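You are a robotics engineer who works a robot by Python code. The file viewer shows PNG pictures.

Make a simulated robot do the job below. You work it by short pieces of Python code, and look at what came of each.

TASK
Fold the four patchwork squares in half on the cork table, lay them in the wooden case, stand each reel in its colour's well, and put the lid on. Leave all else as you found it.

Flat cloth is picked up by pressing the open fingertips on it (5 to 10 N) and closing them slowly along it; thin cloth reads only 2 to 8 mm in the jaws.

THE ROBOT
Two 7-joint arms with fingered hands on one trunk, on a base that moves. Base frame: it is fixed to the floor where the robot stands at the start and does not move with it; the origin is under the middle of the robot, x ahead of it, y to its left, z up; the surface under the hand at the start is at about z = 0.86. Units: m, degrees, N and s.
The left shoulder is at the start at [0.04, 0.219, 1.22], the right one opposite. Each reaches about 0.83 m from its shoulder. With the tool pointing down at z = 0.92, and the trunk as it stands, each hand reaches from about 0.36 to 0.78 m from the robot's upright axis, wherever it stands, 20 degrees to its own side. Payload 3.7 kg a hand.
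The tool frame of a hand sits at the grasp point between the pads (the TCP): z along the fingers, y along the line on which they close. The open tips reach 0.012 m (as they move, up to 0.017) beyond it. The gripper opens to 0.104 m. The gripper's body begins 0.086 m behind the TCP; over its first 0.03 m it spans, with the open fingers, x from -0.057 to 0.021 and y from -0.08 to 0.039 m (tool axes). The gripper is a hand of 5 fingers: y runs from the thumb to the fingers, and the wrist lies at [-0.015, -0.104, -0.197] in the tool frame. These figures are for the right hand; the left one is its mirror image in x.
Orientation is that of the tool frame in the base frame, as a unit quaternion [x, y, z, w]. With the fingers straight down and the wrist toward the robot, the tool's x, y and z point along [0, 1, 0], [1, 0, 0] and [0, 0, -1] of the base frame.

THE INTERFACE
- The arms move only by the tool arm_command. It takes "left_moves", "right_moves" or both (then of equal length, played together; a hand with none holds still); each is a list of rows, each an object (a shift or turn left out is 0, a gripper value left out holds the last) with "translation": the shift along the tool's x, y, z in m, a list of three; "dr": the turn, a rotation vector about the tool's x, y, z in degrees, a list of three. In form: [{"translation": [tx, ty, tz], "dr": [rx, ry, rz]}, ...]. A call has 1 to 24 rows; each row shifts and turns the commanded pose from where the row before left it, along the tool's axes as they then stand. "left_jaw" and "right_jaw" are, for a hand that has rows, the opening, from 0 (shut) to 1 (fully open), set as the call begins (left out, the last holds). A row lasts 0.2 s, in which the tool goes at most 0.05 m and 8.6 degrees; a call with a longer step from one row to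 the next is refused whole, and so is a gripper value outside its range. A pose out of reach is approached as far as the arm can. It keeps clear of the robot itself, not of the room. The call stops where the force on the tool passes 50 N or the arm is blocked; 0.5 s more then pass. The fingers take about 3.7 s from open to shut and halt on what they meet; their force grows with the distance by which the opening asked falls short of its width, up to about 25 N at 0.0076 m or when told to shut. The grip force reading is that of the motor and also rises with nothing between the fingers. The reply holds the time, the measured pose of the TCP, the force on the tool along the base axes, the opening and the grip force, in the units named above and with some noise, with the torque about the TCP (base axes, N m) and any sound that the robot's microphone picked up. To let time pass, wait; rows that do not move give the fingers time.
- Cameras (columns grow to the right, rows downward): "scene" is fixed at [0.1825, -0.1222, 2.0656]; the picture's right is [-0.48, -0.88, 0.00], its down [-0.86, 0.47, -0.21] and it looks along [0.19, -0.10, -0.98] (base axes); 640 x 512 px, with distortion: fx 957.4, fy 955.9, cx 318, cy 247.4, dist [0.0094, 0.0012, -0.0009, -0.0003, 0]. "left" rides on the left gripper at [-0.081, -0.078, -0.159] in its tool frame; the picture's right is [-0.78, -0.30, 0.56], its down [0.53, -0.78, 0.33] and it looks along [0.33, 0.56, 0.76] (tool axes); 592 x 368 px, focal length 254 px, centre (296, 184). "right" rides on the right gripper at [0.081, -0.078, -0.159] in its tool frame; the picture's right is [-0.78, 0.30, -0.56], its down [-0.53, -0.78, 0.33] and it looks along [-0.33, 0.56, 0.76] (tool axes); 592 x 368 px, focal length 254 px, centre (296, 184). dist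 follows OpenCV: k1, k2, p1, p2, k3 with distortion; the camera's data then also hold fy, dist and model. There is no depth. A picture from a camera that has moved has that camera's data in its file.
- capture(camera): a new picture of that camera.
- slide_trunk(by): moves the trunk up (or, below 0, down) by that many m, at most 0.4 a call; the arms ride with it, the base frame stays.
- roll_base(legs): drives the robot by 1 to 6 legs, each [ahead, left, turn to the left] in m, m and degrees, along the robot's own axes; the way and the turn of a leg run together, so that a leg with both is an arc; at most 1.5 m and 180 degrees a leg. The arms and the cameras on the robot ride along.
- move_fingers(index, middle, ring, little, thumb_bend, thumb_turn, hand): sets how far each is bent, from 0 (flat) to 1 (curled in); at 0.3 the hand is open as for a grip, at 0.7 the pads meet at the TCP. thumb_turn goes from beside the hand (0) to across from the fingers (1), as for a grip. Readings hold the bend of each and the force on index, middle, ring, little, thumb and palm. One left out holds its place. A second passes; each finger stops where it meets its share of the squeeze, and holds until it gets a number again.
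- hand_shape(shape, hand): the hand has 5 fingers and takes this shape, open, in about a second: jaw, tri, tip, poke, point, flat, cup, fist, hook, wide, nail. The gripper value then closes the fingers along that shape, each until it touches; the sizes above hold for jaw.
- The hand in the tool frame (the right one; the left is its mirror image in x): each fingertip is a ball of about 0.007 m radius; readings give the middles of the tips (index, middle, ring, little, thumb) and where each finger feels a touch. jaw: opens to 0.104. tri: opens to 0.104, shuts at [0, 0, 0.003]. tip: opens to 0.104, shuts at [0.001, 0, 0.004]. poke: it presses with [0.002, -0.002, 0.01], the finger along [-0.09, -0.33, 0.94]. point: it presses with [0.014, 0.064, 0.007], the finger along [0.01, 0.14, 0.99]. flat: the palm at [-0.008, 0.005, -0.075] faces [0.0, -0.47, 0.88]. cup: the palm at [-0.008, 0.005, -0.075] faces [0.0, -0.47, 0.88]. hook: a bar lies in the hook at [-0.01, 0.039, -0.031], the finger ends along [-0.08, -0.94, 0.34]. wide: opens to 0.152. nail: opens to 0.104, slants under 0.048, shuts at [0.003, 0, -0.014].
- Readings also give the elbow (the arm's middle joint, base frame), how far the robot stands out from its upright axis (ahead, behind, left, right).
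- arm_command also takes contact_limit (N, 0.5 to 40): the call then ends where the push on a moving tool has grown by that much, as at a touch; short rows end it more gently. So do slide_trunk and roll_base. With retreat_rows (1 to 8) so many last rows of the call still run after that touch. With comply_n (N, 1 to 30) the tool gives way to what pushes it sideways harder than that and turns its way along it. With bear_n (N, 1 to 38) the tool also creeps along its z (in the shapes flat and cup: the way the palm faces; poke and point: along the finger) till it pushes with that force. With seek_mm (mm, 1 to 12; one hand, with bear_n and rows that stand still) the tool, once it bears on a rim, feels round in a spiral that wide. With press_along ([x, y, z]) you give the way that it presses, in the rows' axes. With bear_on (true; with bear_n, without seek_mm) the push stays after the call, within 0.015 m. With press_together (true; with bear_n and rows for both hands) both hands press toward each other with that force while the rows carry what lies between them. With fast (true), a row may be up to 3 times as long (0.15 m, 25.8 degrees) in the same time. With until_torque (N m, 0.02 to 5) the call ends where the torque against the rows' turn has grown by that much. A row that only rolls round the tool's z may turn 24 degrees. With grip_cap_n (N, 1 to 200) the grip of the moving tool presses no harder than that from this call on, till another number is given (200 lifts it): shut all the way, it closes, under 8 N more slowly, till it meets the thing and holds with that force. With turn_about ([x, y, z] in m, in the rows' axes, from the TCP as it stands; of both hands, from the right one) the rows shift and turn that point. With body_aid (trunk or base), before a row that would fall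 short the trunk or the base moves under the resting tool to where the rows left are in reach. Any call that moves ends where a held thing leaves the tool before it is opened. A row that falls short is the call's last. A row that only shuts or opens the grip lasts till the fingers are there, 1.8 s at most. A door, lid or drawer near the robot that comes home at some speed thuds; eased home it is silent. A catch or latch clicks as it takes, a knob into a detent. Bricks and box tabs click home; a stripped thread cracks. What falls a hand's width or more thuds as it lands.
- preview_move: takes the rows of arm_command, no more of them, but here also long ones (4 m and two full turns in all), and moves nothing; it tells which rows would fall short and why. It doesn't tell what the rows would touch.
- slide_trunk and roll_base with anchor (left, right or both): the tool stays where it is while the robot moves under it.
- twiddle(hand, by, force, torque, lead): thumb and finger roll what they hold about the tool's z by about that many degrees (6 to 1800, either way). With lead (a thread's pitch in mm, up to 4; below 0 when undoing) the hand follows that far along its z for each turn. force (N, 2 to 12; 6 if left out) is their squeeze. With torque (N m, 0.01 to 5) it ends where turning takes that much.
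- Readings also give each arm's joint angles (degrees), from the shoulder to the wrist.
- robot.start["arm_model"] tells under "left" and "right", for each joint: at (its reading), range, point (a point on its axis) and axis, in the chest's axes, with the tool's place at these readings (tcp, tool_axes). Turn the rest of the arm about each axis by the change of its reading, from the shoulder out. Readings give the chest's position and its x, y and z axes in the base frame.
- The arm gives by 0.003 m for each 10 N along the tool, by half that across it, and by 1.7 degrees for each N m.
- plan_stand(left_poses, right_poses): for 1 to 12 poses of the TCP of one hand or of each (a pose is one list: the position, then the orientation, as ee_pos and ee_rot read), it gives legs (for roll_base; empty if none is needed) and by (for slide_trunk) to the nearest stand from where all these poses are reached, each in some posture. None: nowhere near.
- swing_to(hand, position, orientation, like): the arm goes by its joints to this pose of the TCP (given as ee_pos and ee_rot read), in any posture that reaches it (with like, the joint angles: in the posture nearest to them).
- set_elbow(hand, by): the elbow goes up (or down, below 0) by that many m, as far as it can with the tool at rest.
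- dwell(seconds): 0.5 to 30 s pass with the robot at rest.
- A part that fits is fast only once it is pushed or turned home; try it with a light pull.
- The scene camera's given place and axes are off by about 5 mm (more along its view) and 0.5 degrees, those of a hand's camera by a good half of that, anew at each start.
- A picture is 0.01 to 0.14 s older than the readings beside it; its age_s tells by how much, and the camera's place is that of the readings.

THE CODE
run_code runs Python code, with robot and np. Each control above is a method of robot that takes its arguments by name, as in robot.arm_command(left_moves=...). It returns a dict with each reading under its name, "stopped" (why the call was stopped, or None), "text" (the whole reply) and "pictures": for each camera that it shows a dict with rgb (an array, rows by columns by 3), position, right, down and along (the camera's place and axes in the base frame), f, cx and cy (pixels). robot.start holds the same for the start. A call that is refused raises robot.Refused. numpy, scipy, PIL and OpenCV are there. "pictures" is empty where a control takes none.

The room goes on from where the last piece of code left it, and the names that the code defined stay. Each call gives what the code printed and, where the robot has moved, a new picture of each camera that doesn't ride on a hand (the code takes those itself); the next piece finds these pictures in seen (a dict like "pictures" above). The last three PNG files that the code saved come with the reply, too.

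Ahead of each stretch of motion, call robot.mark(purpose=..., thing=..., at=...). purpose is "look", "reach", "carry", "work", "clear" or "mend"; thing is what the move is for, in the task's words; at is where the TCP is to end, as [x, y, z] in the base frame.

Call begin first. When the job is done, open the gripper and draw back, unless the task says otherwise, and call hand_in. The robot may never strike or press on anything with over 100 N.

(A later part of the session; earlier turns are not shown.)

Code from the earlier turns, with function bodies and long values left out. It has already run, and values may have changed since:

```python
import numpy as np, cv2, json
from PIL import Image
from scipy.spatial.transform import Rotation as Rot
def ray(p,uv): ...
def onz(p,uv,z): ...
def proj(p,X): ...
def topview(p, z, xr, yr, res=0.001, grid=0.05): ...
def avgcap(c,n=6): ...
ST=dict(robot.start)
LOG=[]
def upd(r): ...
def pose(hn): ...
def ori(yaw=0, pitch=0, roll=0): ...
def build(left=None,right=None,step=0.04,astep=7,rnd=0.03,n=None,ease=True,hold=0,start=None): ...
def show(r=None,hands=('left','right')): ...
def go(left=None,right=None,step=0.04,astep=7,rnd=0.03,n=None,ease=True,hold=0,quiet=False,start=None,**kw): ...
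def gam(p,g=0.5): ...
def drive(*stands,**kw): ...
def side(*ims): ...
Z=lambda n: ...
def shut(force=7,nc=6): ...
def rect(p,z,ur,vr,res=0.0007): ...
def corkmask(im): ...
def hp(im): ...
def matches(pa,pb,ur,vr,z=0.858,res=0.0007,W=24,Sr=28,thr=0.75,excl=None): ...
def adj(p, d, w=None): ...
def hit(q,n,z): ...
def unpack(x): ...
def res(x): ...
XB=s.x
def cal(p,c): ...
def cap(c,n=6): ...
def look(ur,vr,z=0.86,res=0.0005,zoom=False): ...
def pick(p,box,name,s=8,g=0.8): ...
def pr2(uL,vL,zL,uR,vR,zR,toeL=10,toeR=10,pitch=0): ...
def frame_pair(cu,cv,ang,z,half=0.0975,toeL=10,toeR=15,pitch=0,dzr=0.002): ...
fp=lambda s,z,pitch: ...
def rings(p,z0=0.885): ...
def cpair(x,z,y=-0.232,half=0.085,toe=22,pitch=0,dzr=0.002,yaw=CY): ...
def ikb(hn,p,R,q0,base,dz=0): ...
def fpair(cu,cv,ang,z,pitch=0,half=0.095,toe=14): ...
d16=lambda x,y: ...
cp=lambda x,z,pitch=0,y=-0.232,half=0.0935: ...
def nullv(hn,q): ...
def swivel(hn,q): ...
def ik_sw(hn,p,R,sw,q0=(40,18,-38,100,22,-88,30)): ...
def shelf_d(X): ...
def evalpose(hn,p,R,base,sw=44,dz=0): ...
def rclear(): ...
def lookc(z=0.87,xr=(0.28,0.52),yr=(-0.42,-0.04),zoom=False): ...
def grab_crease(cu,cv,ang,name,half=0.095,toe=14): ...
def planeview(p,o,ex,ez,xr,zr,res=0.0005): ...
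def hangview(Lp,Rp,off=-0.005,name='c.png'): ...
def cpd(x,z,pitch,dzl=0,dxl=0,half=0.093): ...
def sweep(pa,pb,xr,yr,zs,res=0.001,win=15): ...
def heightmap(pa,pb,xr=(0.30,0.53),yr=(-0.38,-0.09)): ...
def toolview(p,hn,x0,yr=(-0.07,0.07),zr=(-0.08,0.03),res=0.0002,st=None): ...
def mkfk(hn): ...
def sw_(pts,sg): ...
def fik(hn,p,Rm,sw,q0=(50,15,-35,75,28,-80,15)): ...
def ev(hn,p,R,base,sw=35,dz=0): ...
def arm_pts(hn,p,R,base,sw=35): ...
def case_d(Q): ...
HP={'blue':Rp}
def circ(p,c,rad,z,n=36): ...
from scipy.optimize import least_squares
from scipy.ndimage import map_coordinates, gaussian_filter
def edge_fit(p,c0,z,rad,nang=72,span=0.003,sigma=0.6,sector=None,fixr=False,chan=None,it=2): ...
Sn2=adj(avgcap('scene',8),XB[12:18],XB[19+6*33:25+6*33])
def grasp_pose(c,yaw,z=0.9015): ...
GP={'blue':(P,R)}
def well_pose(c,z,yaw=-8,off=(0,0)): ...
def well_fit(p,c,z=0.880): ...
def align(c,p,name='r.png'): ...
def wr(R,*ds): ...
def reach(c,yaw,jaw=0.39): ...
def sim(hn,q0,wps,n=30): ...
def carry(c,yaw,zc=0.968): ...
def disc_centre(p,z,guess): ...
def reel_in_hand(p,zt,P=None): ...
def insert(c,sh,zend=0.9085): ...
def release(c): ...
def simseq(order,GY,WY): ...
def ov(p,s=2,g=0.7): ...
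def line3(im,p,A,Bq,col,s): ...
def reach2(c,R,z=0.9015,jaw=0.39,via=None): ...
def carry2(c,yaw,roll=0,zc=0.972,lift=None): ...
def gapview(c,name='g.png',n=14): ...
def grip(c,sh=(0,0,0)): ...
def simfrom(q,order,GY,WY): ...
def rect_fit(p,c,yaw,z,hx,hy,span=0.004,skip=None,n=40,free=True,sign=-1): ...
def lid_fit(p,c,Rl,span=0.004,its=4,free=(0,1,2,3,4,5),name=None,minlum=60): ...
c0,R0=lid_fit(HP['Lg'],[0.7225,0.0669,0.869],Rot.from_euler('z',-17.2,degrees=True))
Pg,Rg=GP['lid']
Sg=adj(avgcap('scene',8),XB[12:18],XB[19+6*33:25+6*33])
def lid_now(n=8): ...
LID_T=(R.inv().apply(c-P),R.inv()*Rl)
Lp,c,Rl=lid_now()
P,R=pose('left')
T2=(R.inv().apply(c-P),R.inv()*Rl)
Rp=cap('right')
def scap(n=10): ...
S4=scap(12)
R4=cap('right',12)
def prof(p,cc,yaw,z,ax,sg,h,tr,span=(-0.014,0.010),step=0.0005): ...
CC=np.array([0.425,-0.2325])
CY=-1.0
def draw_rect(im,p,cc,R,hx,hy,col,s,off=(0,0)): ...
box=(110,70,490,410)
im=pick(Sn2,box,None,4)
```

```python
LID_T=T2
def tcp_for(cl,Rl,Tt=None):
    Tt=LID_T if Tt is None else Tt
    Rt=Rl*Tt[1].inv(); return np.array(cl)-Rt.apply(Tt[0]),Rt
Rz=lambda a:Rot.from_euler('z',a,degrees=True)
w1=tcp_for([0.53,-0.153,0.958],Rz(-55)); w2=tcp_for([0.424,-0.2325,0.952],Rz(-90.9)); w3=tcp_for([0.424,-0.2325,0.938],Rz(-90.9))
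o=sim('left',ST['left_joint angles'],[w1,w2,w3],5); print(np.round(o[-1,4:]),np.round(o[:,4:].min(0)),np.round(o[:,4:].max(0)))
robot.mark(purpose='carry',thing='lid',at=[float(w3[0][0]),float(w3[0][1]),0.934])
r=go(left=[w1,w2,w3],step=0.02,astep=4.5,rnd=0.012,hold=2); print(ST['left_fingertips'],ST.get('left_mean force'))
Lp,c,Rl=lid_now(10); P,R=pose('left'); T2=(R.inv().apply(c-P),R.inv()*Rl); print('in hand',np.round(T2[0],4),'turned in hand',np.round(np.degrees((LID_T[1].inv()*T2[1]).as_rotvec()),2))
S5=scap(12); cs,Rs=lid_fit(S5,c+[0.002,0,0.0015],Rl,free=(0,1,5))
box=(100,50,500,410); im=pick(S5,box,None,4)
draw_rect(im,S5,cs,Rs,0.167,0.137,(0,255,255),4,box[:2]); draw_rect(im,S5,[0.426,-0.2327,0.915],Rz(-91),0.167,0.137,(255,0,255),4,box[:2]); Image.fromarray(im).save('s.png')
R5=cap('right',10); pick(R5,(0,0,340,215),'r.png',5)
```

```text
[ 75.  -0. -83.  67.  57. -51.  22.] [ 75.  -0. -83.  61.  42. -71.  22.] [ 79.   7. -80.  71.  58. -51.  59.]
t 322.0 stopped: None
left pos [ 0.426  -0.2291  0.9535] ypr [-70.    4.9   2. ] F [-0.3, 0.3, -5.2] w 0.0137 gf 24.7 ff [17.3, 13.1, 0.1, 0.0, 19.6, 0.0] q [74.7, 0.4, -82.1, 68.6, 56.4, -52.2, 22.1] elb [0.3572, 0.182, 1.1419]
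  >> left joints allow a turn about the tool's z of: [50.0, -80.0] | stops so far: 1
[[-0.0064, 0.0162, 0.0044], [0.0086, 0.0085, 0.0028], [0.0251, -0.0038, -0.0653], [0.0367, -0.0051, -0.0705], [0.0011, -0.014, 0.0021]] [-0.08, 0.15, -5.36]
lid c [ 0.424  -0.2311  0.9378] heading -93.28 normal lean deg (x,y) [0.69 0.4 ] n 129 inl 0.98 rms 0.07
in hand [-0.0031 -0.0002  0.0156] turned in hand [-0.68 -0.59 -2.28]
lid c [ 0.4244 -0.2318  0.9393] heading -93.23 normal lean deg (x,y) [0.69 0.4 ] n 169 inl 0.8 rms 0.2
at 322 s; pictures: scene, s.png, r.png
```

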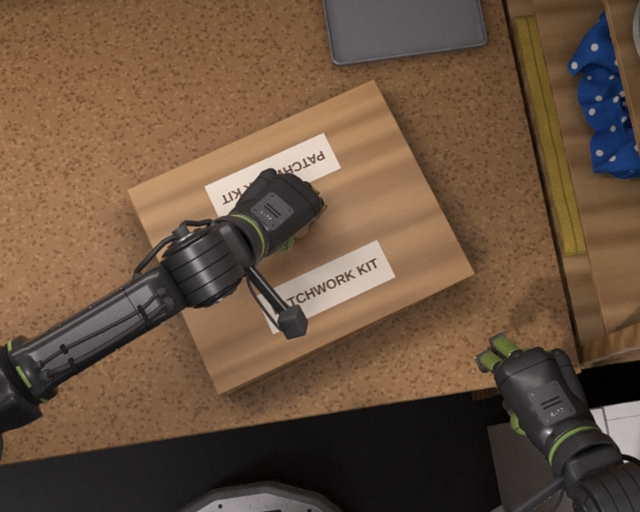

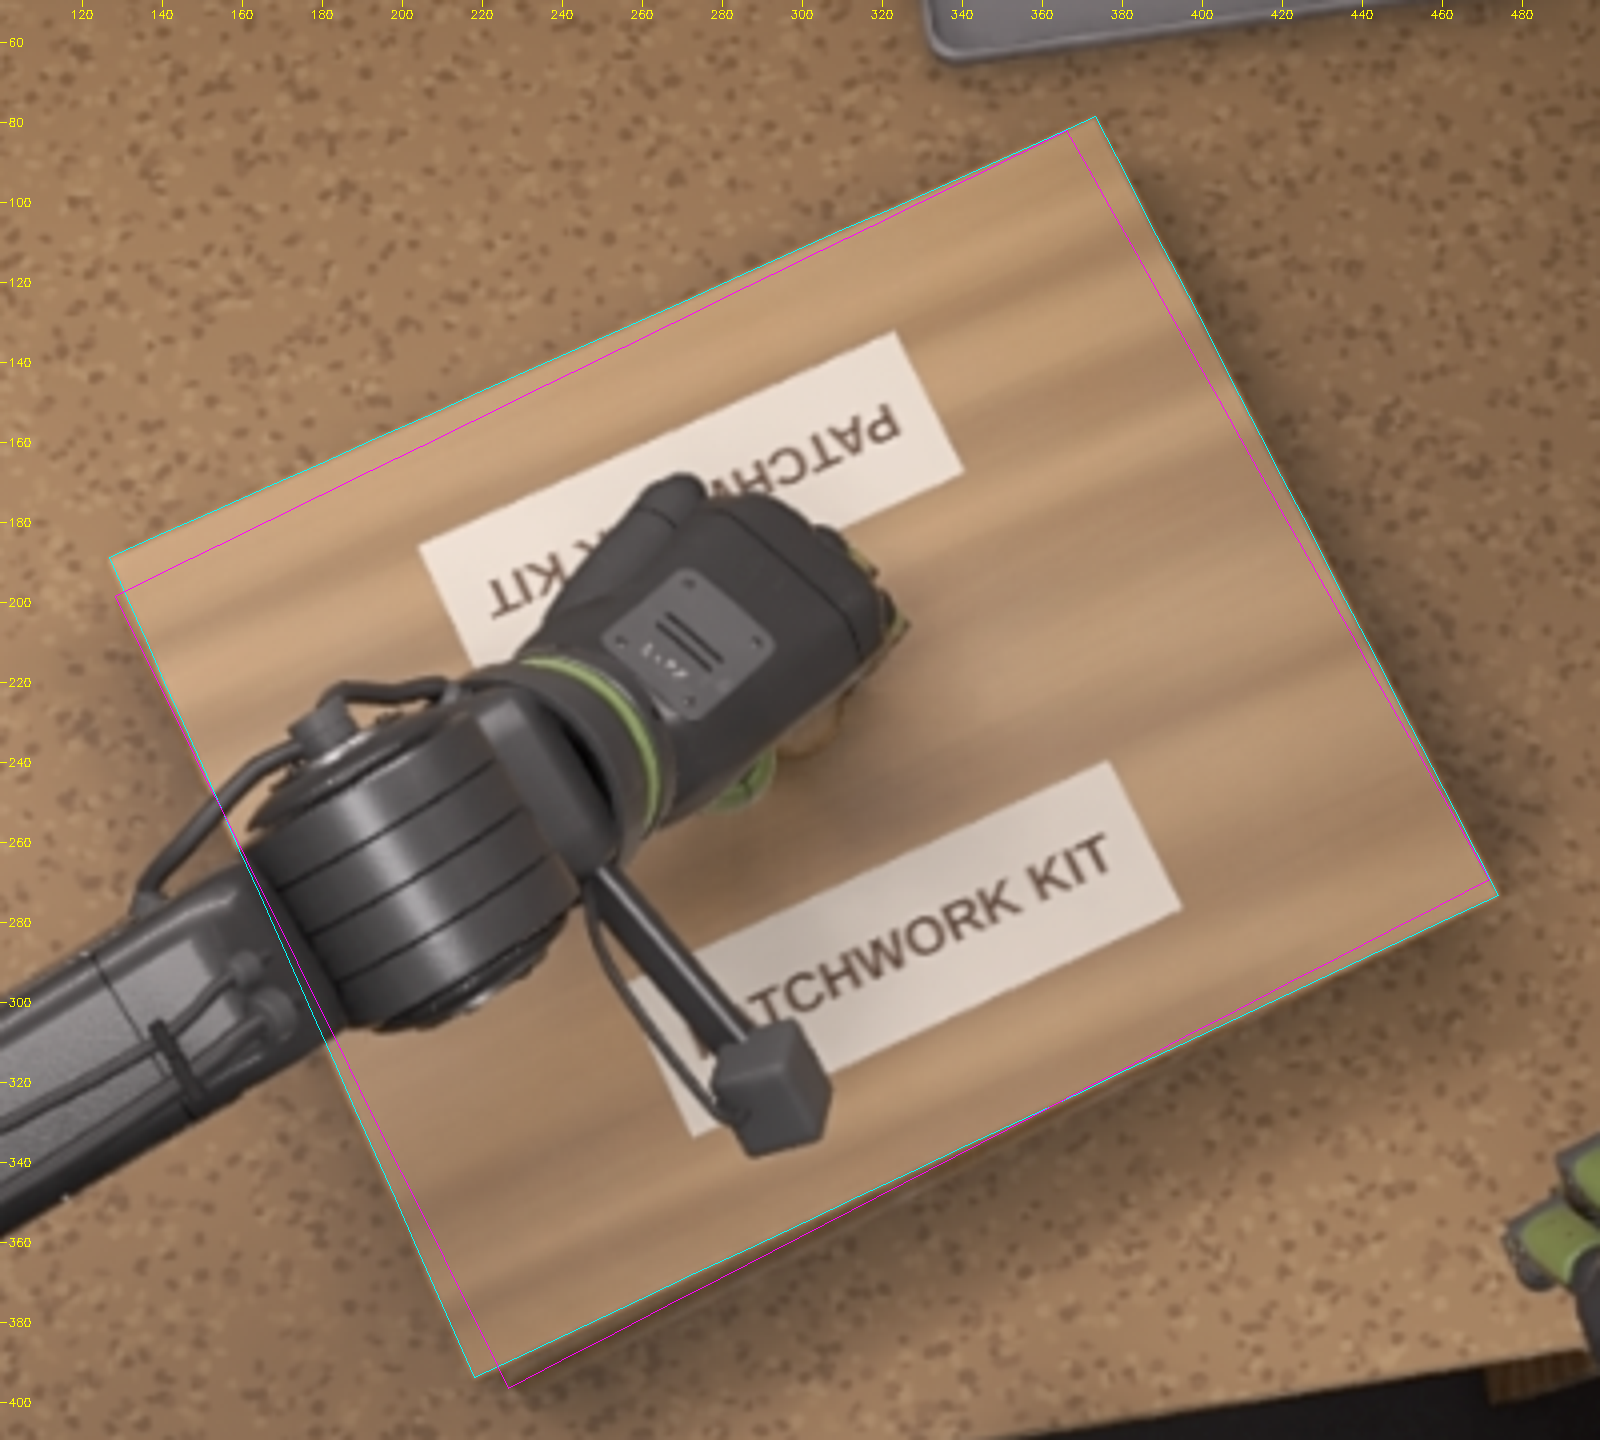

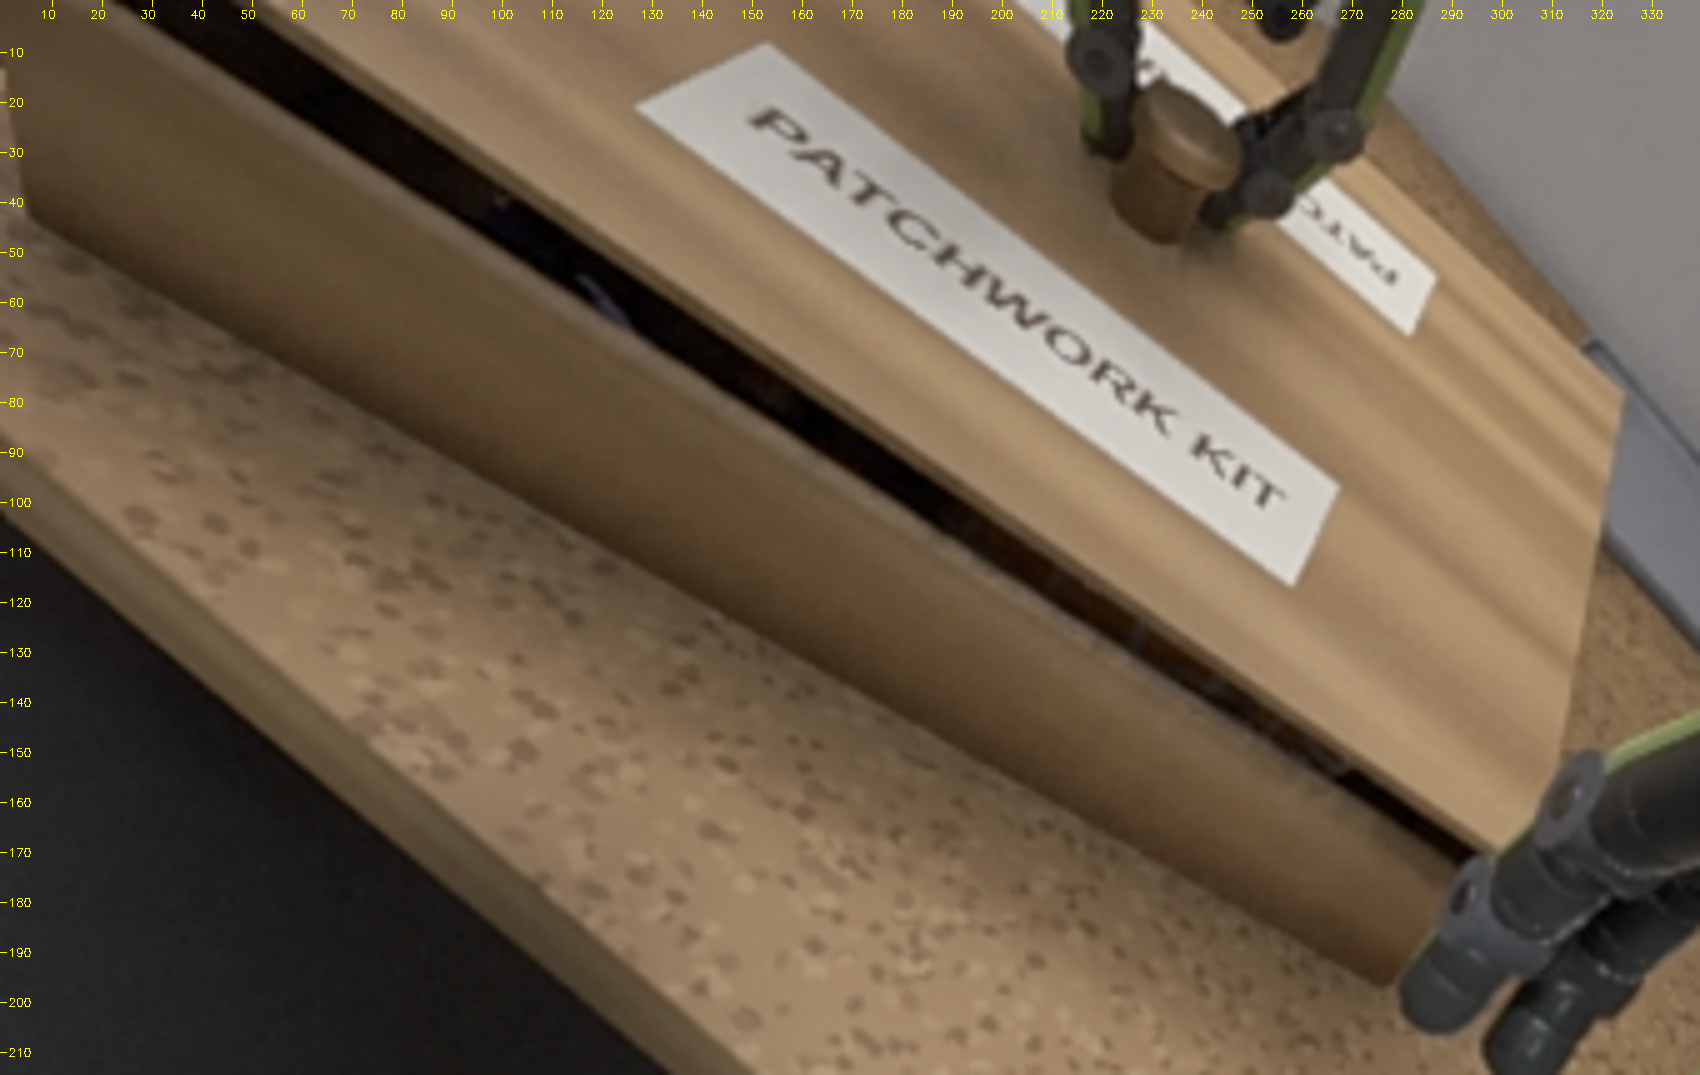

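```python
def lid_move(cs,Rs,tc,tR,**kw):
    """rigid correction that takes the measured lid pose (cs,Rs) to (tc,tR)"""
    P,R=pose('left'); dR=tR*Rs.inv(); Pn=np.array(tc)+dR.apply(P-cs); return go(left=[(Pn,dR*R)],**kw)
def lid_report(n=12):
    global LID_T
    Lp,c,Rl=lid_now(n); P,R=pose('left'); T2=(R.inv().apply(c-P),R.inv()*Rl); print('in hand',np.round(T2[0],4),'turned in hand',np.round(np.degrees((LID_T[1].inv()*T2[1]).as_rotvec()),2)); LID_T=T2
    S=scap(n); cs,Rs=lid_fit(S,c+[0.0005,-0.0005,0.001],Rl,free=(0,1,5))
    box=(100,50,500,410); im=pick(S,box,None,4)
    draw_rect(im,S,[0.426,-0.2327,cs[2]],Rz(-91),0.167,0.137,(0,255,255),4,box[:2]); Image.fromarray(im).save('s.png')
    Rq=cap('right',10); pick(Rq,(0,0,340,215),'r.png',5)
    return cs,Rs,S,Rq,Lp
LID_T=T2
r=lid_move(cs-[0,0,0.0005],Rs,[0.426,-0.2327,0.9305],Rz(-91.0),n=5,hold=2)
cs,Rs,S6,R6,L6=lid_report()
```

```text
t 323.6 stopped: stopped in row 7 (left hand): the held thing left the tool; the commanded pose is now the measured one
left pos [ 0.427  -0.2307  0.9455] ypr [-67.8   4.9   2.4] F [-0.1, 0.2, -0.8] w 0.0023 gf 0.0 ff [0.0, 0.1, 0.0, 0.1, 0.1, 0.1] q [74.0, -0.4, -82.7, 67.9, 53.5, -52.3, 25.3] elb [0.3541, 0.1778, 1.1379]
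  >> left joints allow a turn about the tool's z of: [50.0, -70.0] | stops so far: 1 | stopped in row 7 (left hand): the held thing left the tool; the commanded pose is now the measured one
lid c [ 0.4277 -0.2263  0.9294] heading -88.03 normal lean deg (x,y) [ 2.13 -2.77] n 24 inl 0.21 rms 1.16
in hand [ 0.0016 -0.0052  0.0158] turned in hand [-1.78  3.08  3.07]
lid c [ 0.4324 -0.2275  0.9304] heading -87.7 normal lean deg (x,y) [ 2.14 -2.75] n 48 inl 0.5 rms 0.37
at 324 s; pictures: scene, s.png, r.png
```

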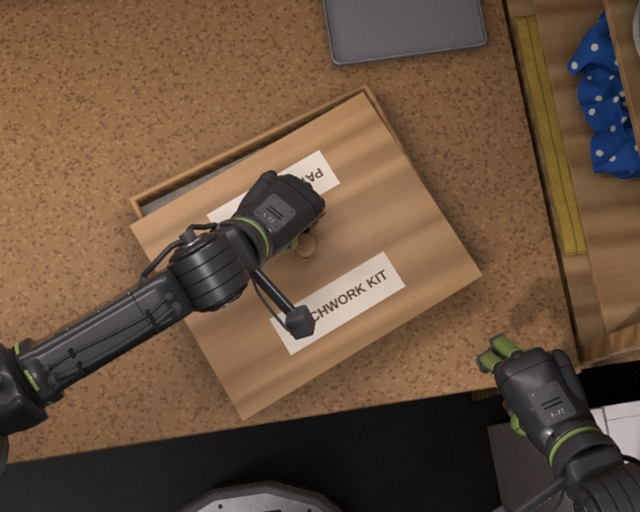

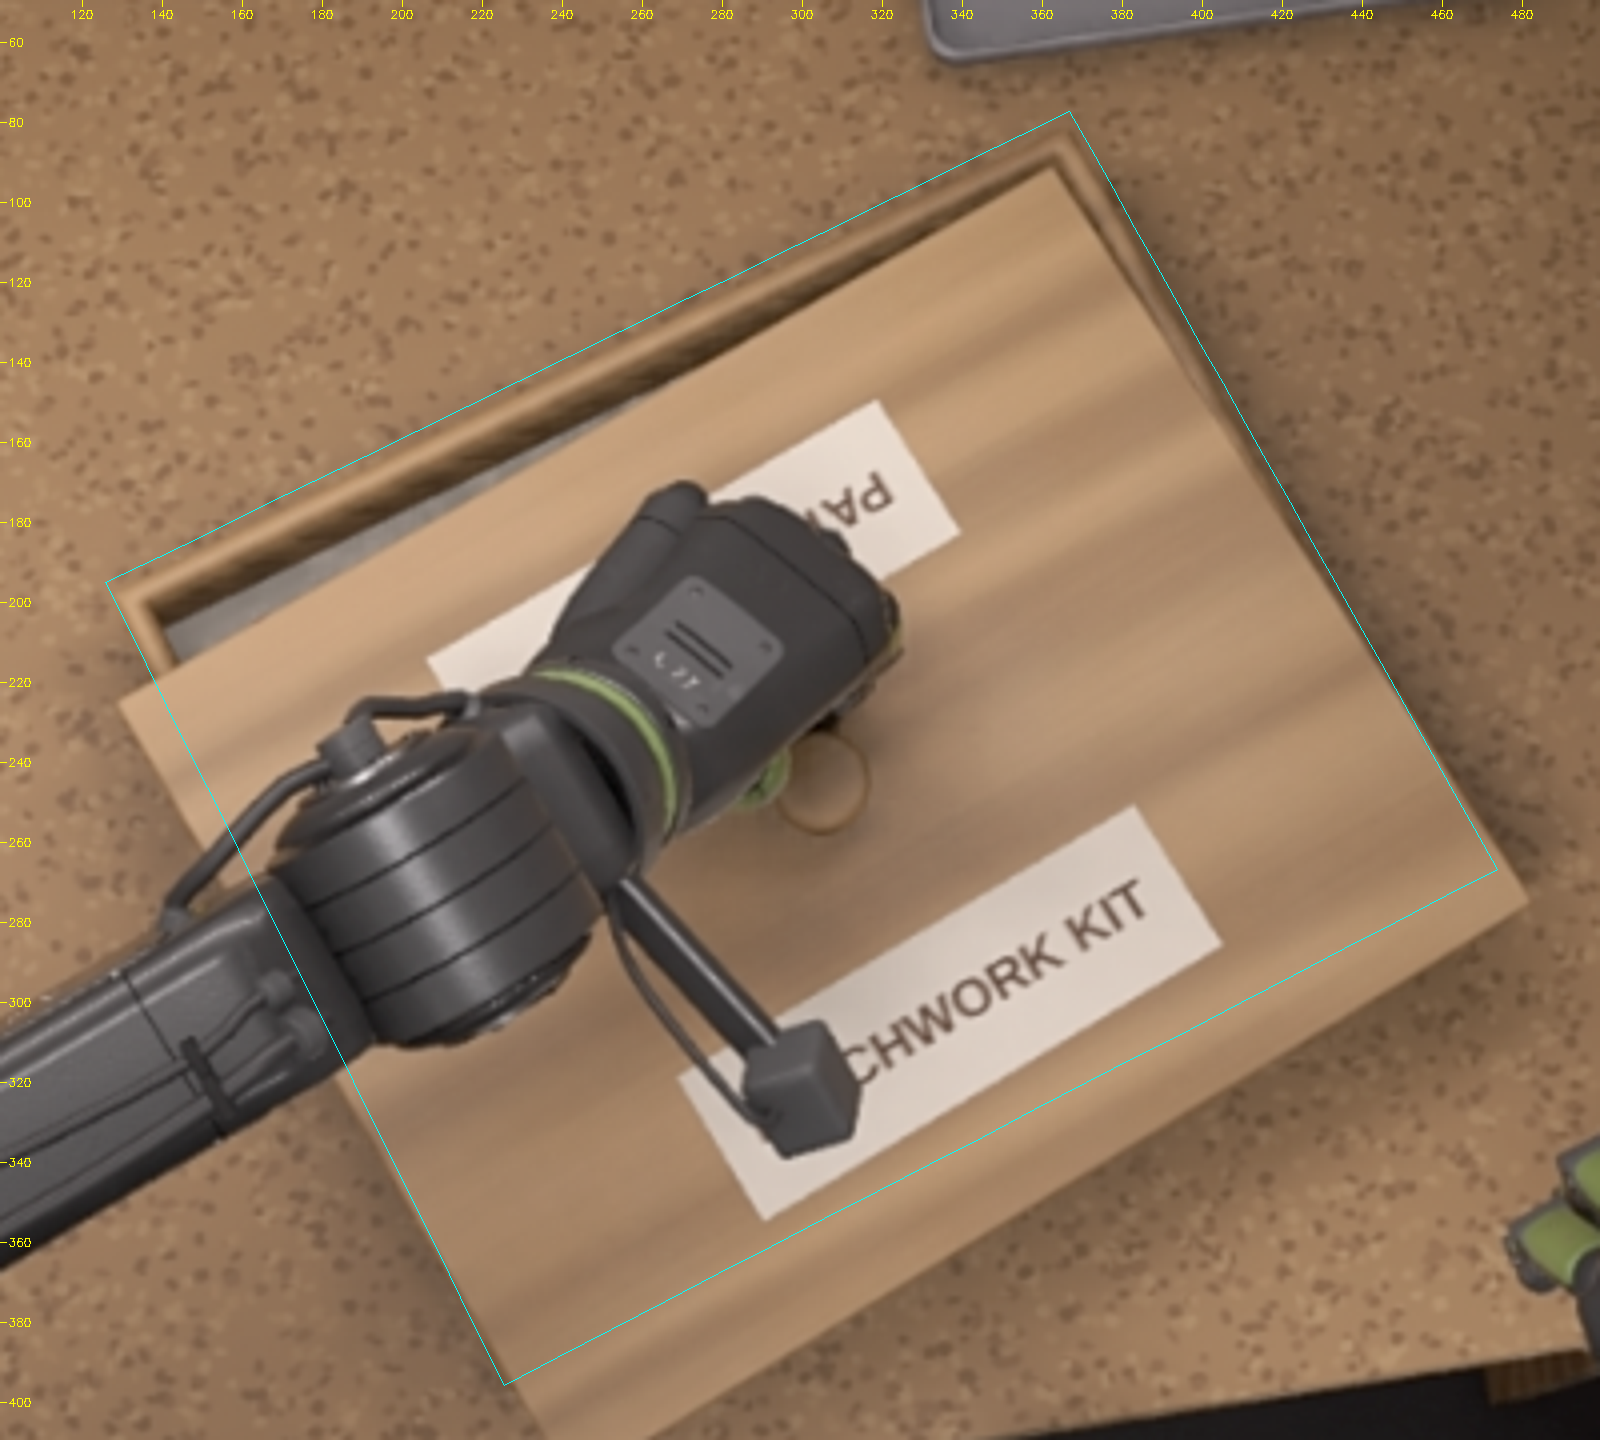

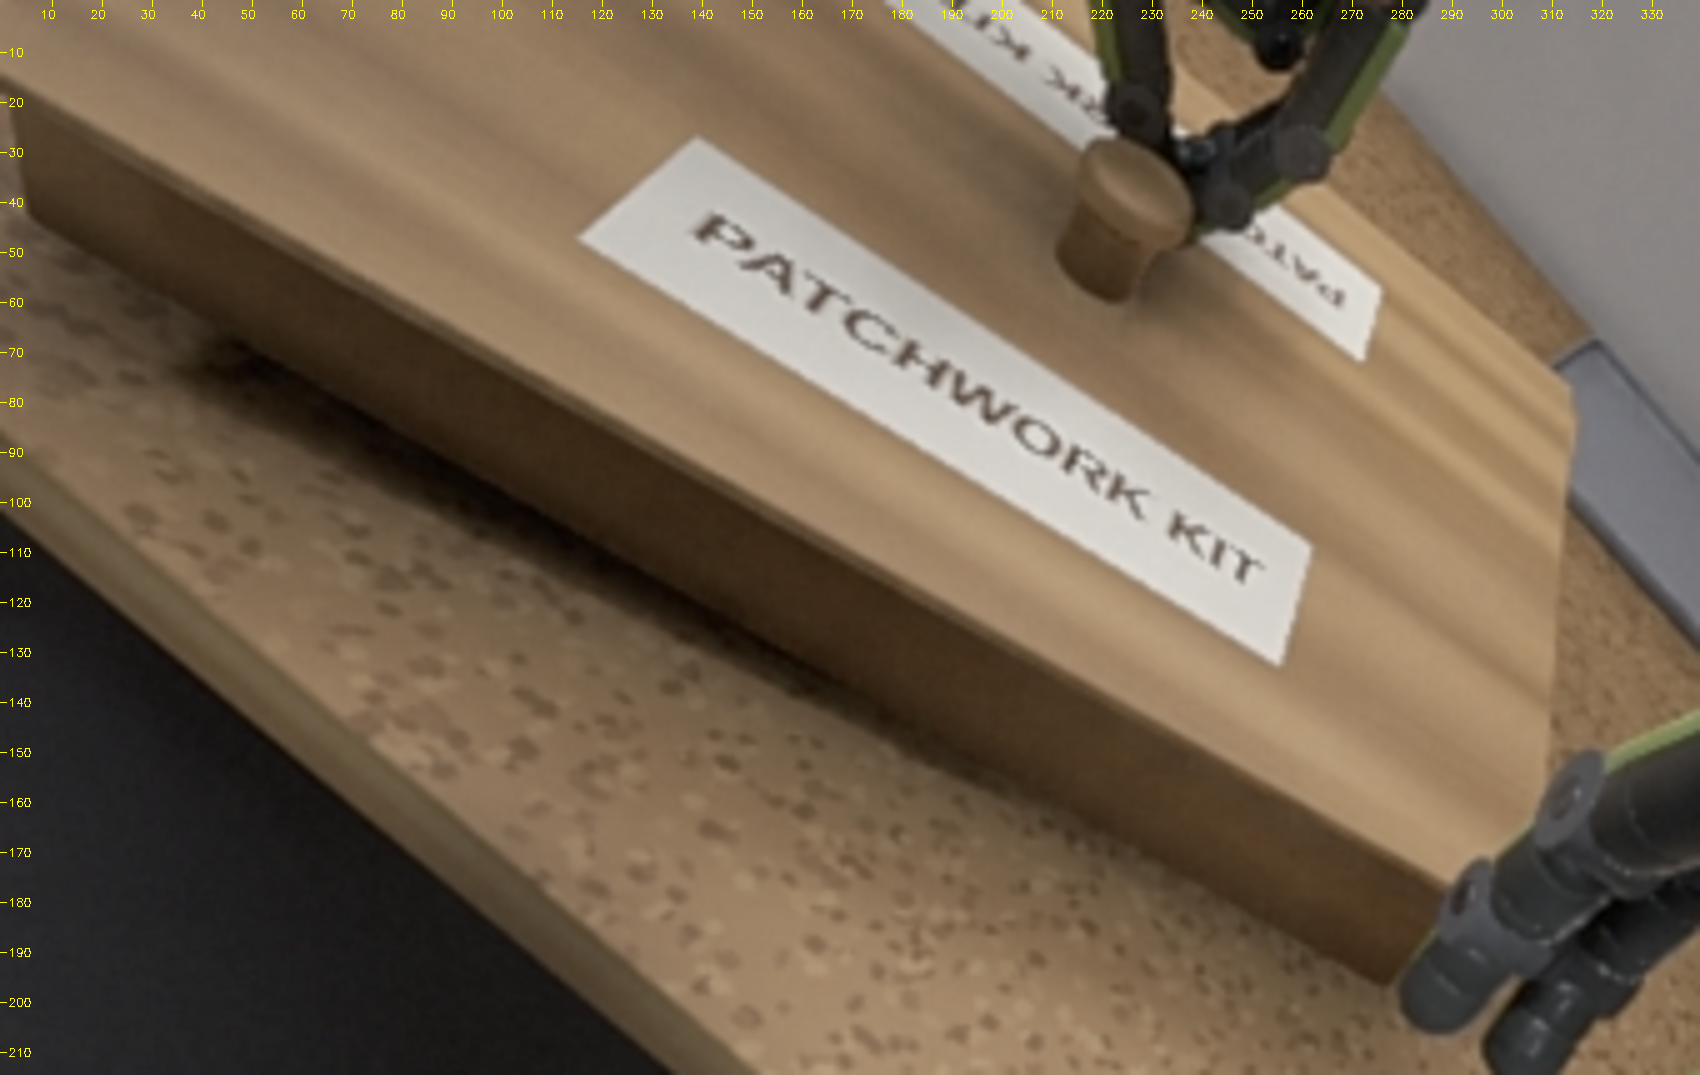

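```python
print(LOG[-1]['text'])
cs_=[onz(S6,uv,0.925) for uv in ((129.5,225.5),(362.5,91.5),(481.5,274.5))]; print(np.round(cs_,4))
c0=(cs_[0]+cs_[2])/2; d_=cs_[1]-cs_[0]; h0=np.degrees(np.arctan2(d_[1],d_[0])); print(c0,h0)
c,Rl=lid_fit(L6,c0,Rz(h0),span=0.007,its=6)
cs,Rs=lid_fit(S6,c+[0.0005,-0.0005,0.001],Rl,free=(0,1,5))
lid_fit(R6,c+[0.0005,-0.0005,0.001],Rl,span=0.008,its=6)
for a,b,nm in((1,1,'far right'),(1,-1,'near right'),(-1,1,'far left'),(-1,-1,'near left')): print(nm,np.round(cs+Rs.apply([a*0.167,b*0.137,0]),4))
P,R=pose('left'); print('knob stem in tool',np.round(R.inv().apply(c+Rl.apply([0,0,0.013])-P),4),ST['left_fingertips'])
Image.fromarray(ov(L6,2,0.8)).save('l.png')
Image.fromarray(topview(gam(S6,0.7),0.915,(0.48,0.60),(-0.42,-0.04),0.0003,0.05)).save('a.png')
for L in LOG[-9:]: print(L['clock'],L['left_fingertips'][0],L['left_fingertips'][1],L['left_fingertips'][4],L['left_finger forces'],L['left_bend'])
```

```text
clock: 323.6
left_ee_pos: [0.427, -0.2307, 0.9455]
left_ee_rot: [0.98, 0.193, 0.029, 0.038]
left_contact_force: [-0.1, 0.2, -0.8]
left_mean force: [-0.16, 0.03, -0.83]
left_ft_torque: [-0.09, -0.02, 0.01]
left_gripper_width: 0.0023
left_gripper_force: 0.0
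left_shape: tri
left_bend: [0.7, 0.71, 0.97, 0.98, 0.69, 1.0]
left_finger forces: [0.0, 0.1, 0.0, 0.1, 0.1, 0.1]
left_fingertips: [[-0.0077, 0.0074, 0.0024], [0.0096, 0.0039, 0.0026], [0.0255, -0.0068, -0.0589], [0.0366, -0.0076, -0.0652], [-0.0002, -0.0045, 0.0002]]
left_joint angles: [74.0, -0.4, -82.7, 67.9, 53.5, -52.3, 25.3]
left_elbow: [0.3541, 0.1778, 1.1379]
right_ee_pos: [0.1539, -0.339, 0.9995]
right_ee_rot: [0.736, 0.671, 0.058, 0.066]
right_contact_force: [-0.4, 0.1, -0.1]
right_mean force: [-0.36, 0.07, -0.08]
right_ft_torque: [-0.02, -0.06, -0.02]
right_gripper_width: 0.0313
right_gripper_force: 0.0
right_shape: tri
right_bend: [0.57, 0.57, 0.95, 0.96, 0.58, 1.0]
right_finger forces: [0.0, 0.0, 0.0, 0.0, 0.0, 0.1]
right_fingertips: [[0.0093, 0.024, 0.0044], [-0.0087, 0.0233, 0.0045], [-0.0247, -0.0071, -0.0564], [-0.0362, -0.008, -0.0619], [0.0, -0.0237, 0.0037]]
right_joint angles: [-14.0, 35.1, 41.0, 138.9, 62.3, -89.2, -6.0]
right_elbow: [-0.187, -0.2719, 0.9741]
left joints allow a turn about the tool's z of: [50.0, -70.0]
trunk travel left (down, up): [-0.46, 0.012]
robot x, y, heading: [-0.0403, 0.1108, -20.0]
stands out: [0.61, 0.3, 0.27, 0.49]
chest position: [-0.0374, 0.1098, 1.2221]
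chest axes: [[0.9383, -0.3459, -0.0018], [0.3459, 0.9383, 0.0021], [0.001, -0.0025, 1.0]]
stops so far: 1
stopped in row 7 (left hand): the held thing left the tool; the commanded pose is now the measured one
[[ 0.5313 -0.0548  0.925 ]
 [ 0.548  -0.3893  0.925 ]
 [ 0.2741 -0.4019  0.925 ]]
[ 0.4027 -0.2284  0.925 ] -87.14451056539562
lid c [ 0.4021 -0.2278  0.9267] heading -87.19 normal lean deg (x,y) [ 0.05 -0.01] n 143 inl 1.0 rms 0.08
lid c [ 0.4023 -0.2286  0.9277] heading -87.27 normal lean deg (x,y) [ 0.05 -0.01] n 156 inl 0.69 rms 0.29
lid c [ 0.4027 -0.2238  0.9297] heading -86.94 normal lean deg (x,y) [-0.26 -0.3 ] n 168 inl 0.96 rms 0.14
far right [ 0.5471 -0.3889  0.9276]
near right [ 0.2734 -0.4019  0.9278]
far left [ 0.5312 -0.0552  0.9277]
near left [ 0.2575 -0.0683  0.9279]
knob stem in tool [-0.0222 -0.0126  0.0038] [[-0.0077, 0.0074, 0.0024], [0.0096, 0.0039, 0.0026], [0.0255, -0.0068, -0.0589], [0.0366, -0.0076, -0.0652], [-0.0002, -0.0045, 0.0002]]
306.1 [-0.0062, 0.0228, 0.004] [0.011, 0.0232, 0.004] [-0.0006, -0.0232, 0.0028] [0.0, 0.0, 0.1, 0.0, 0.0, 0.0] [0.58, 0.58, 0.58, 0.58, 0.59, 1.0]
307.0 [-0.0083, 0.0566, 0.0036] [0.0089, 0.057, 0.0042] [0.0002, -0.0589, 0.0024] [0.0, 0.0, 0.0, 0.0, 0.1, 0.0] [0.31, 0.3, 0.93, 0.93, 0.3, 0.98]
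309.2 [-0.0093, 0.0279, 0.0038] [0.0088, 0.03, 0.0043] [-0.0001, -0.0293, 0.0034] [0.0, 0.1, 0.0, 0.0, 0.0, 0.1] [0.54, 0.53, 0.95, 0.96, 0.52, 1.0]
310.3 [-0.0093, 0.0279, 0.0038] [0.0088, 0.03, 0.0043] [-0.0001, -0.0293, 0.0034] [0.1, 0.0, 0.1, 0.0, 0.0, 0.1] [0.54, 0.53, 0.95, 0.96, 0.52, 1.0]
314.4 [-0.009, 0.0145, 0.0041] [0.0097, 0.0119, 0.0032] [0.0009, -0.0154, 0.0014] [10.4, 8.6, 0.1, 0.0, 14.9, 0.1] [0.64, 0.68, 1.0, 1.0, 0.62, 1.0]
316.6 [-0.0087, 0.0151, 0.0042] [0.0084, 0.0086, 0.003] [-0.0022, -0.0139, 0.0017] [16.5, 12.5, 0.0, 0.0, 21.6, 0.0] [0.63, 0.7, 1.0, 1.0, 0.62, 1.0]
318.7 [-0.0087, 0.0151, 0.0042] [0.0092, 0.008, 0.0021] [-0.0013, -0.0143, 0.0022] [16.9, 10.0, 0.0, 0.0, 20.5, 0.0] [0.63, 0.7, 1.0, 1.0, 0.62, 1.0]
322.0 [-0.0064, 0.0162, 0.0044] [0.0086, 0.0085, 0.0028] [0.0011, -0.014, 0.0021] [17.3, 13.1, 0.1, 0.0, 19.6, 0.0] [0.63, 0.7, 1.0, 1.0, 0.63, 1.0]
323.6 [-0.0077, 0.0074, 0.0024] [0.0096, 0.0039, 0.0026] [-0.0002, -0.0045, 0.0002] [0.0, 0.1, 0.0, 0.1, 0.1, 0.1] [0.7, 0.71, 0.97, 0.98, 0.69, 1.0]
at 324 s; pictures: l.png, a.png
```

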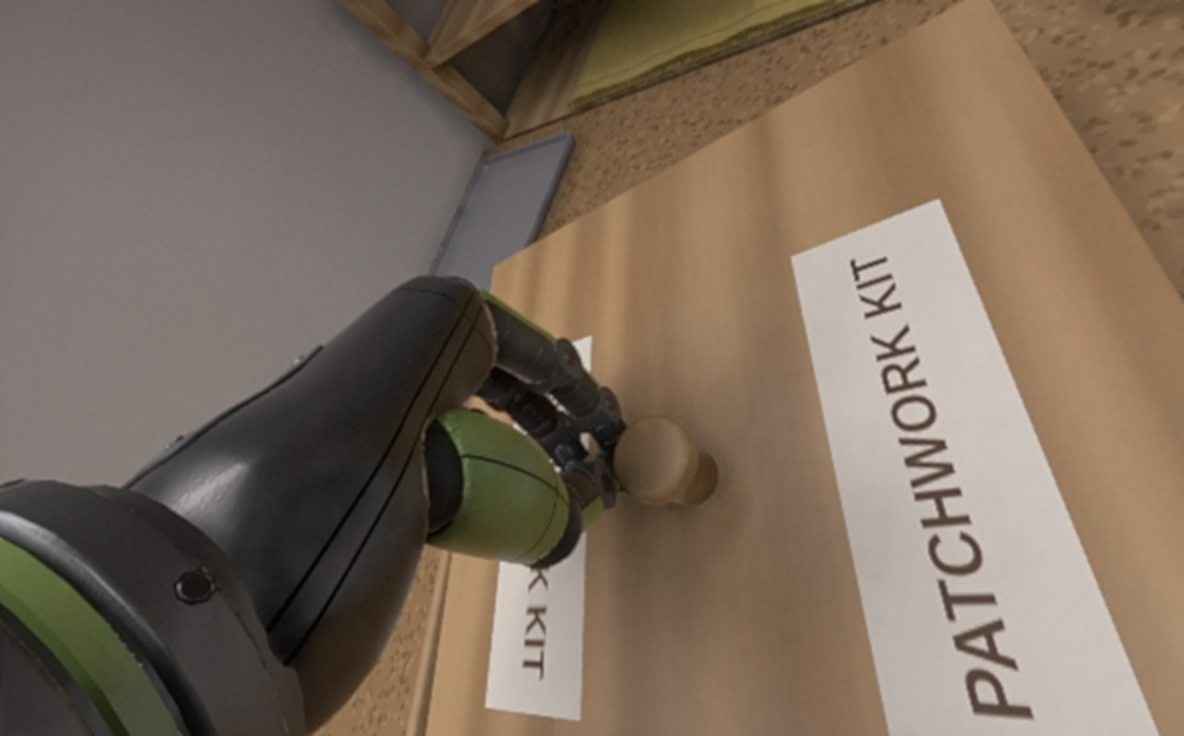

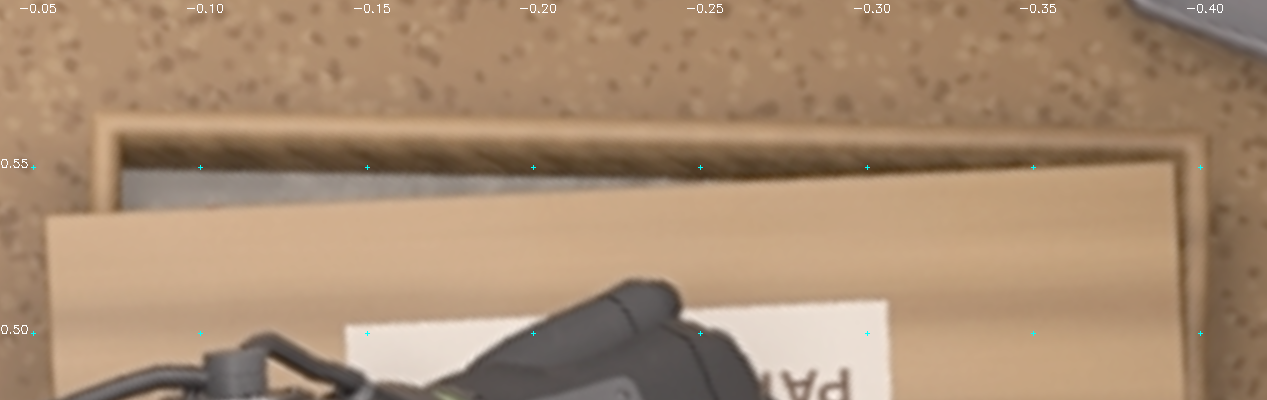

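```python
Rg=ori(-66,0); Pg=c+Rl.apply([0,0,0.0172])-Rg.apply([0.0005,0.0015,0])
robot.mark(purpose='mend',thing='lid',at=[float(x) for x in Pg])
P,R=pose('left')
w0=(P+R.apply([0.003,-0.002,0]),R); w1=(Pg+Rg.apply([0.024,0,0]),Rg)
b1=build(left=[w0,w1],n=7,rnd=0.001)['left_moves']
b2=build(left=[(Pg,Rg)],n=4,start={'left':w1})['left_moves']
r=upd(robot.arm_command(left_moves=b1+b2+Z(1),left_jaw=0.42)); show(r,['left']); print(ST['left_fingertips'])
Lp=cap('left',10); c,Rl=lid_fit(Lp,c,Rl,span=0.006,its=5)
P,R=pose('left'); e=R.inv().apply(c+Rl.apply([0,0,0.0172])-P); print('stem in tool',np.round(e,4))
Image.fromarray(ov(Lp,2,0.8)).save('l.png')
```

```text
t 326.1 stopped: None
left pos [ 0.4009 -0.2265  0.9439] ypr [-66.    0.2   0.2] F [-0.2, 0.3, -0.6] w 0.0419 gf 0.0 ff [0.0, 0.0, 0.0, 0.0, 0.0, 0.0] q [75.8, -1.6, -84.6, 69.4, 57.0, -56.9, 29.6] elb [0.3531, 0.1711, 1.1459]
  >> left joints allow a turn about the tool's z of: [60.0, -70.0] | stops so far: 1
[[-0.0096, 0.0292, 0.004], [0.0077, 0.0285, 0.004], [0.0247, -0.0077, -0.0555], [0.0372, -0.008, -0.0623], [0.0003, -0.0302, 0.0026]]
lid c [ 0.4019 -0.2277  0.9269] heading -87.18 normal lean deg (x,y) [ 0.11 -0.18] n 132 inl 0.97 rms 0.08
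stem in tool [ 0.0004  0.0016 -0.0002]
at 326 s; pictures: scene, l.png
```

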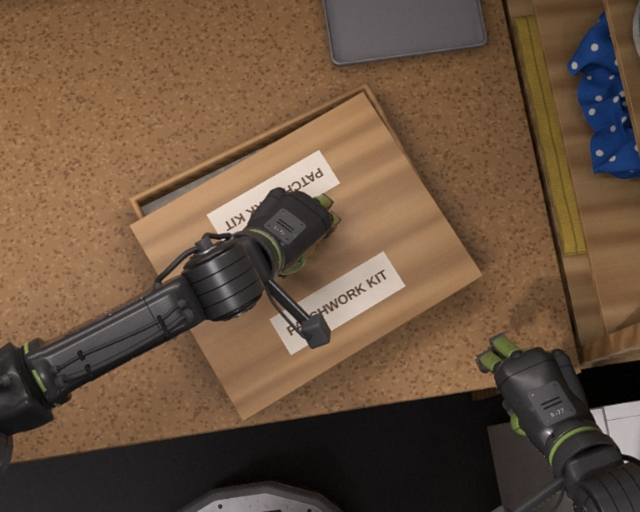

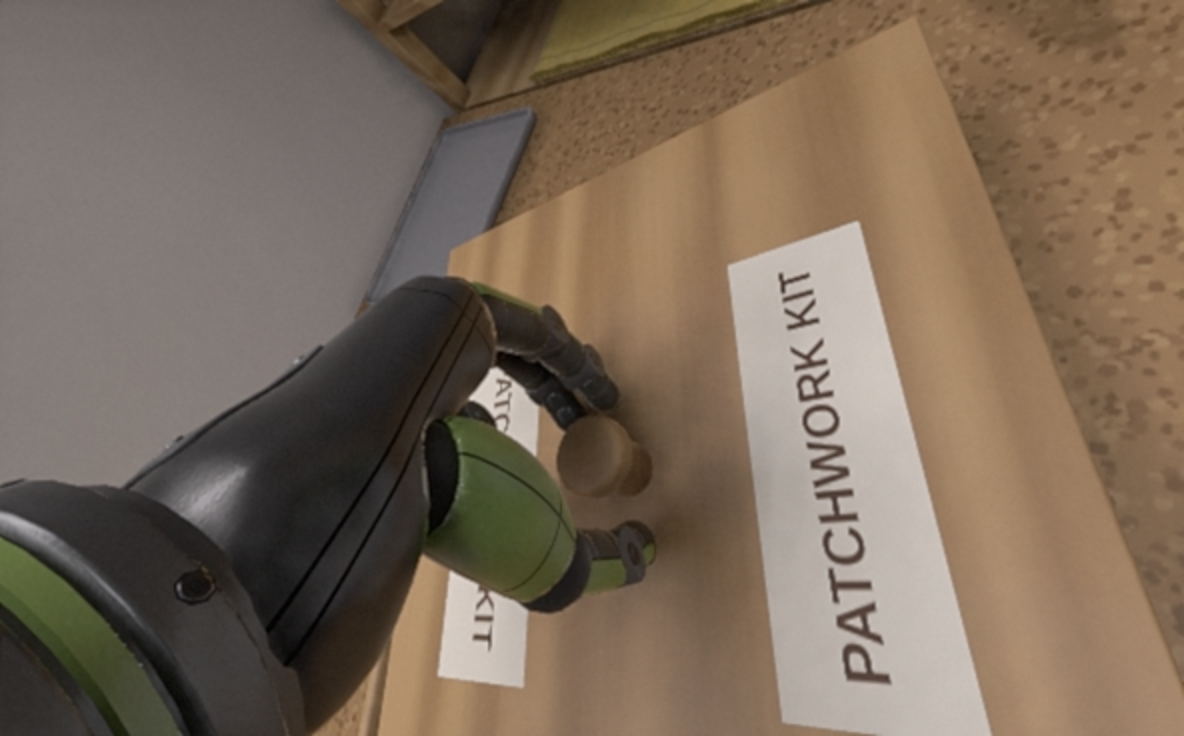

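```python
r=upd(robot.arm_command(left_moves=Z(5),left_jaw=0.13,grip_cap_n=13)); show(r,['left']); print(ST['left_fingertips'],ST['left_bend'])
Lp=cap('left',8); c,Rl=lid_fit(Lp,c,Rl,span=0.006,its=5)
P,R=pose('left'); LID_T=(R.inv().apply(c-P),R.inv()*Rl); print('in hand',np.round(LID_T[0],4))
```

```text
t 327.9 stopped: None
left pos [ 0.4012 -0.2264  0.9435] ypr [-66.    0.3   0.2] F [-0.1, 0.2, -0.9] w 0.0179 gf 8.7 ff [5.1, 2.6, 0.0, 0.0, 7.7, 0.1] q [75.7, -1.5, -84.5, 69.4, 56.8, -56.8, 29.7] elb [0.3531, 0.172, 1.145]
  >> left joints allow a turn about the tool's z of: [60.0, -70.0] | stops so far: 1
[[-0.009, 0.015, 0.0032], [0.0086, 0.0143, 0.0032], [0.0244, -0.0078, -0.064], [0.0353, -0.0072, -0.0696], [0.0, -0.0156, 0.0022]] [0.63, 0.65, 1.0, 1.0, 0.63, 1.0]
lid c [ 0.4021 -0.2276  0.9269] heading -87.31 normal lean deg (x,y) [0.07 0.04] n 135 inl 0.97 rms 0.09
in hand [0.0003 0.0014 0.0166]
at 328 s; pictures: scene
```

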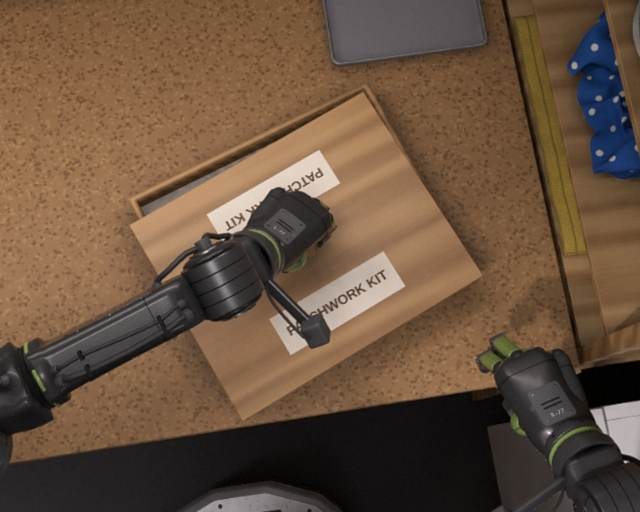

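```python
tc=np.array([0.4257,-0.2319,0.9325])
w1=tcp_for(c+[0,0,0.009],Rl); w2=tcp_for(tc+[0,0,0.003],Rz(-90.95)); w3=tcp_for(tc,Rz(-90.95))
robot.mark(purpose='carry',thing='lid',at=[float(w3[0][0]),float(w3[0][1]),0.936])
r=go(left=[w1,w2,w3],n=8,rnd=0.004,hold=2); print(ST['left_fingertips'],ST.get('left_mean force'),ST['left_ft_torque'])
cs,Rs,S7,R7,L7=lid_report()
```

```text
t 330.1 stopped: None
left pos [ 0.4244 -0.2312  0.9499] ypr [-69.4  -0.1   0. ] F [0.0, 0.3, -5.2] w 0.0179 gf 12.9 ff [7.6, 5.0, 0.0, 0.1, 10.8, 0.1] q [78.4, -2.8, -86.1, 61.9, 66.2, -52.9, 19.3] elb [0.3529, 0.1638, 1.1611]
  >> left joints allow a turn about the tool's z of: [40.0, -70.0] | stops so far: 1
[[-0.009, 0.015, 0.0032], [0.0078, 0.0138, 0.0028], [0.0252, -0.0041, -0.0646], [0.0374, -0.0063, -0.0712], [0.0004, -0.0152, 0.0025]] [-0.32, 0.3, -5.23] [-0.08, -0.03, 0.01]
lid c [ 0.4242 -0.2321  0.9333] heading -90.94 normal lean deg (x,y) [ 2.8  -1.99] n 135 inl 0.99 rms 0.09
in hand [-0.0005  0.0008  0.0166] turned in hand [-2.48  1.69 -0.19]
lid c [ 0.4248 -0.2331  0.9343] heading -91.0 normal lean deg (x,y) [ 2.8 -2. ] n 164 inl 0.69 rms 0.31
at 330 s; pictures: scene, s.png, r.png
```

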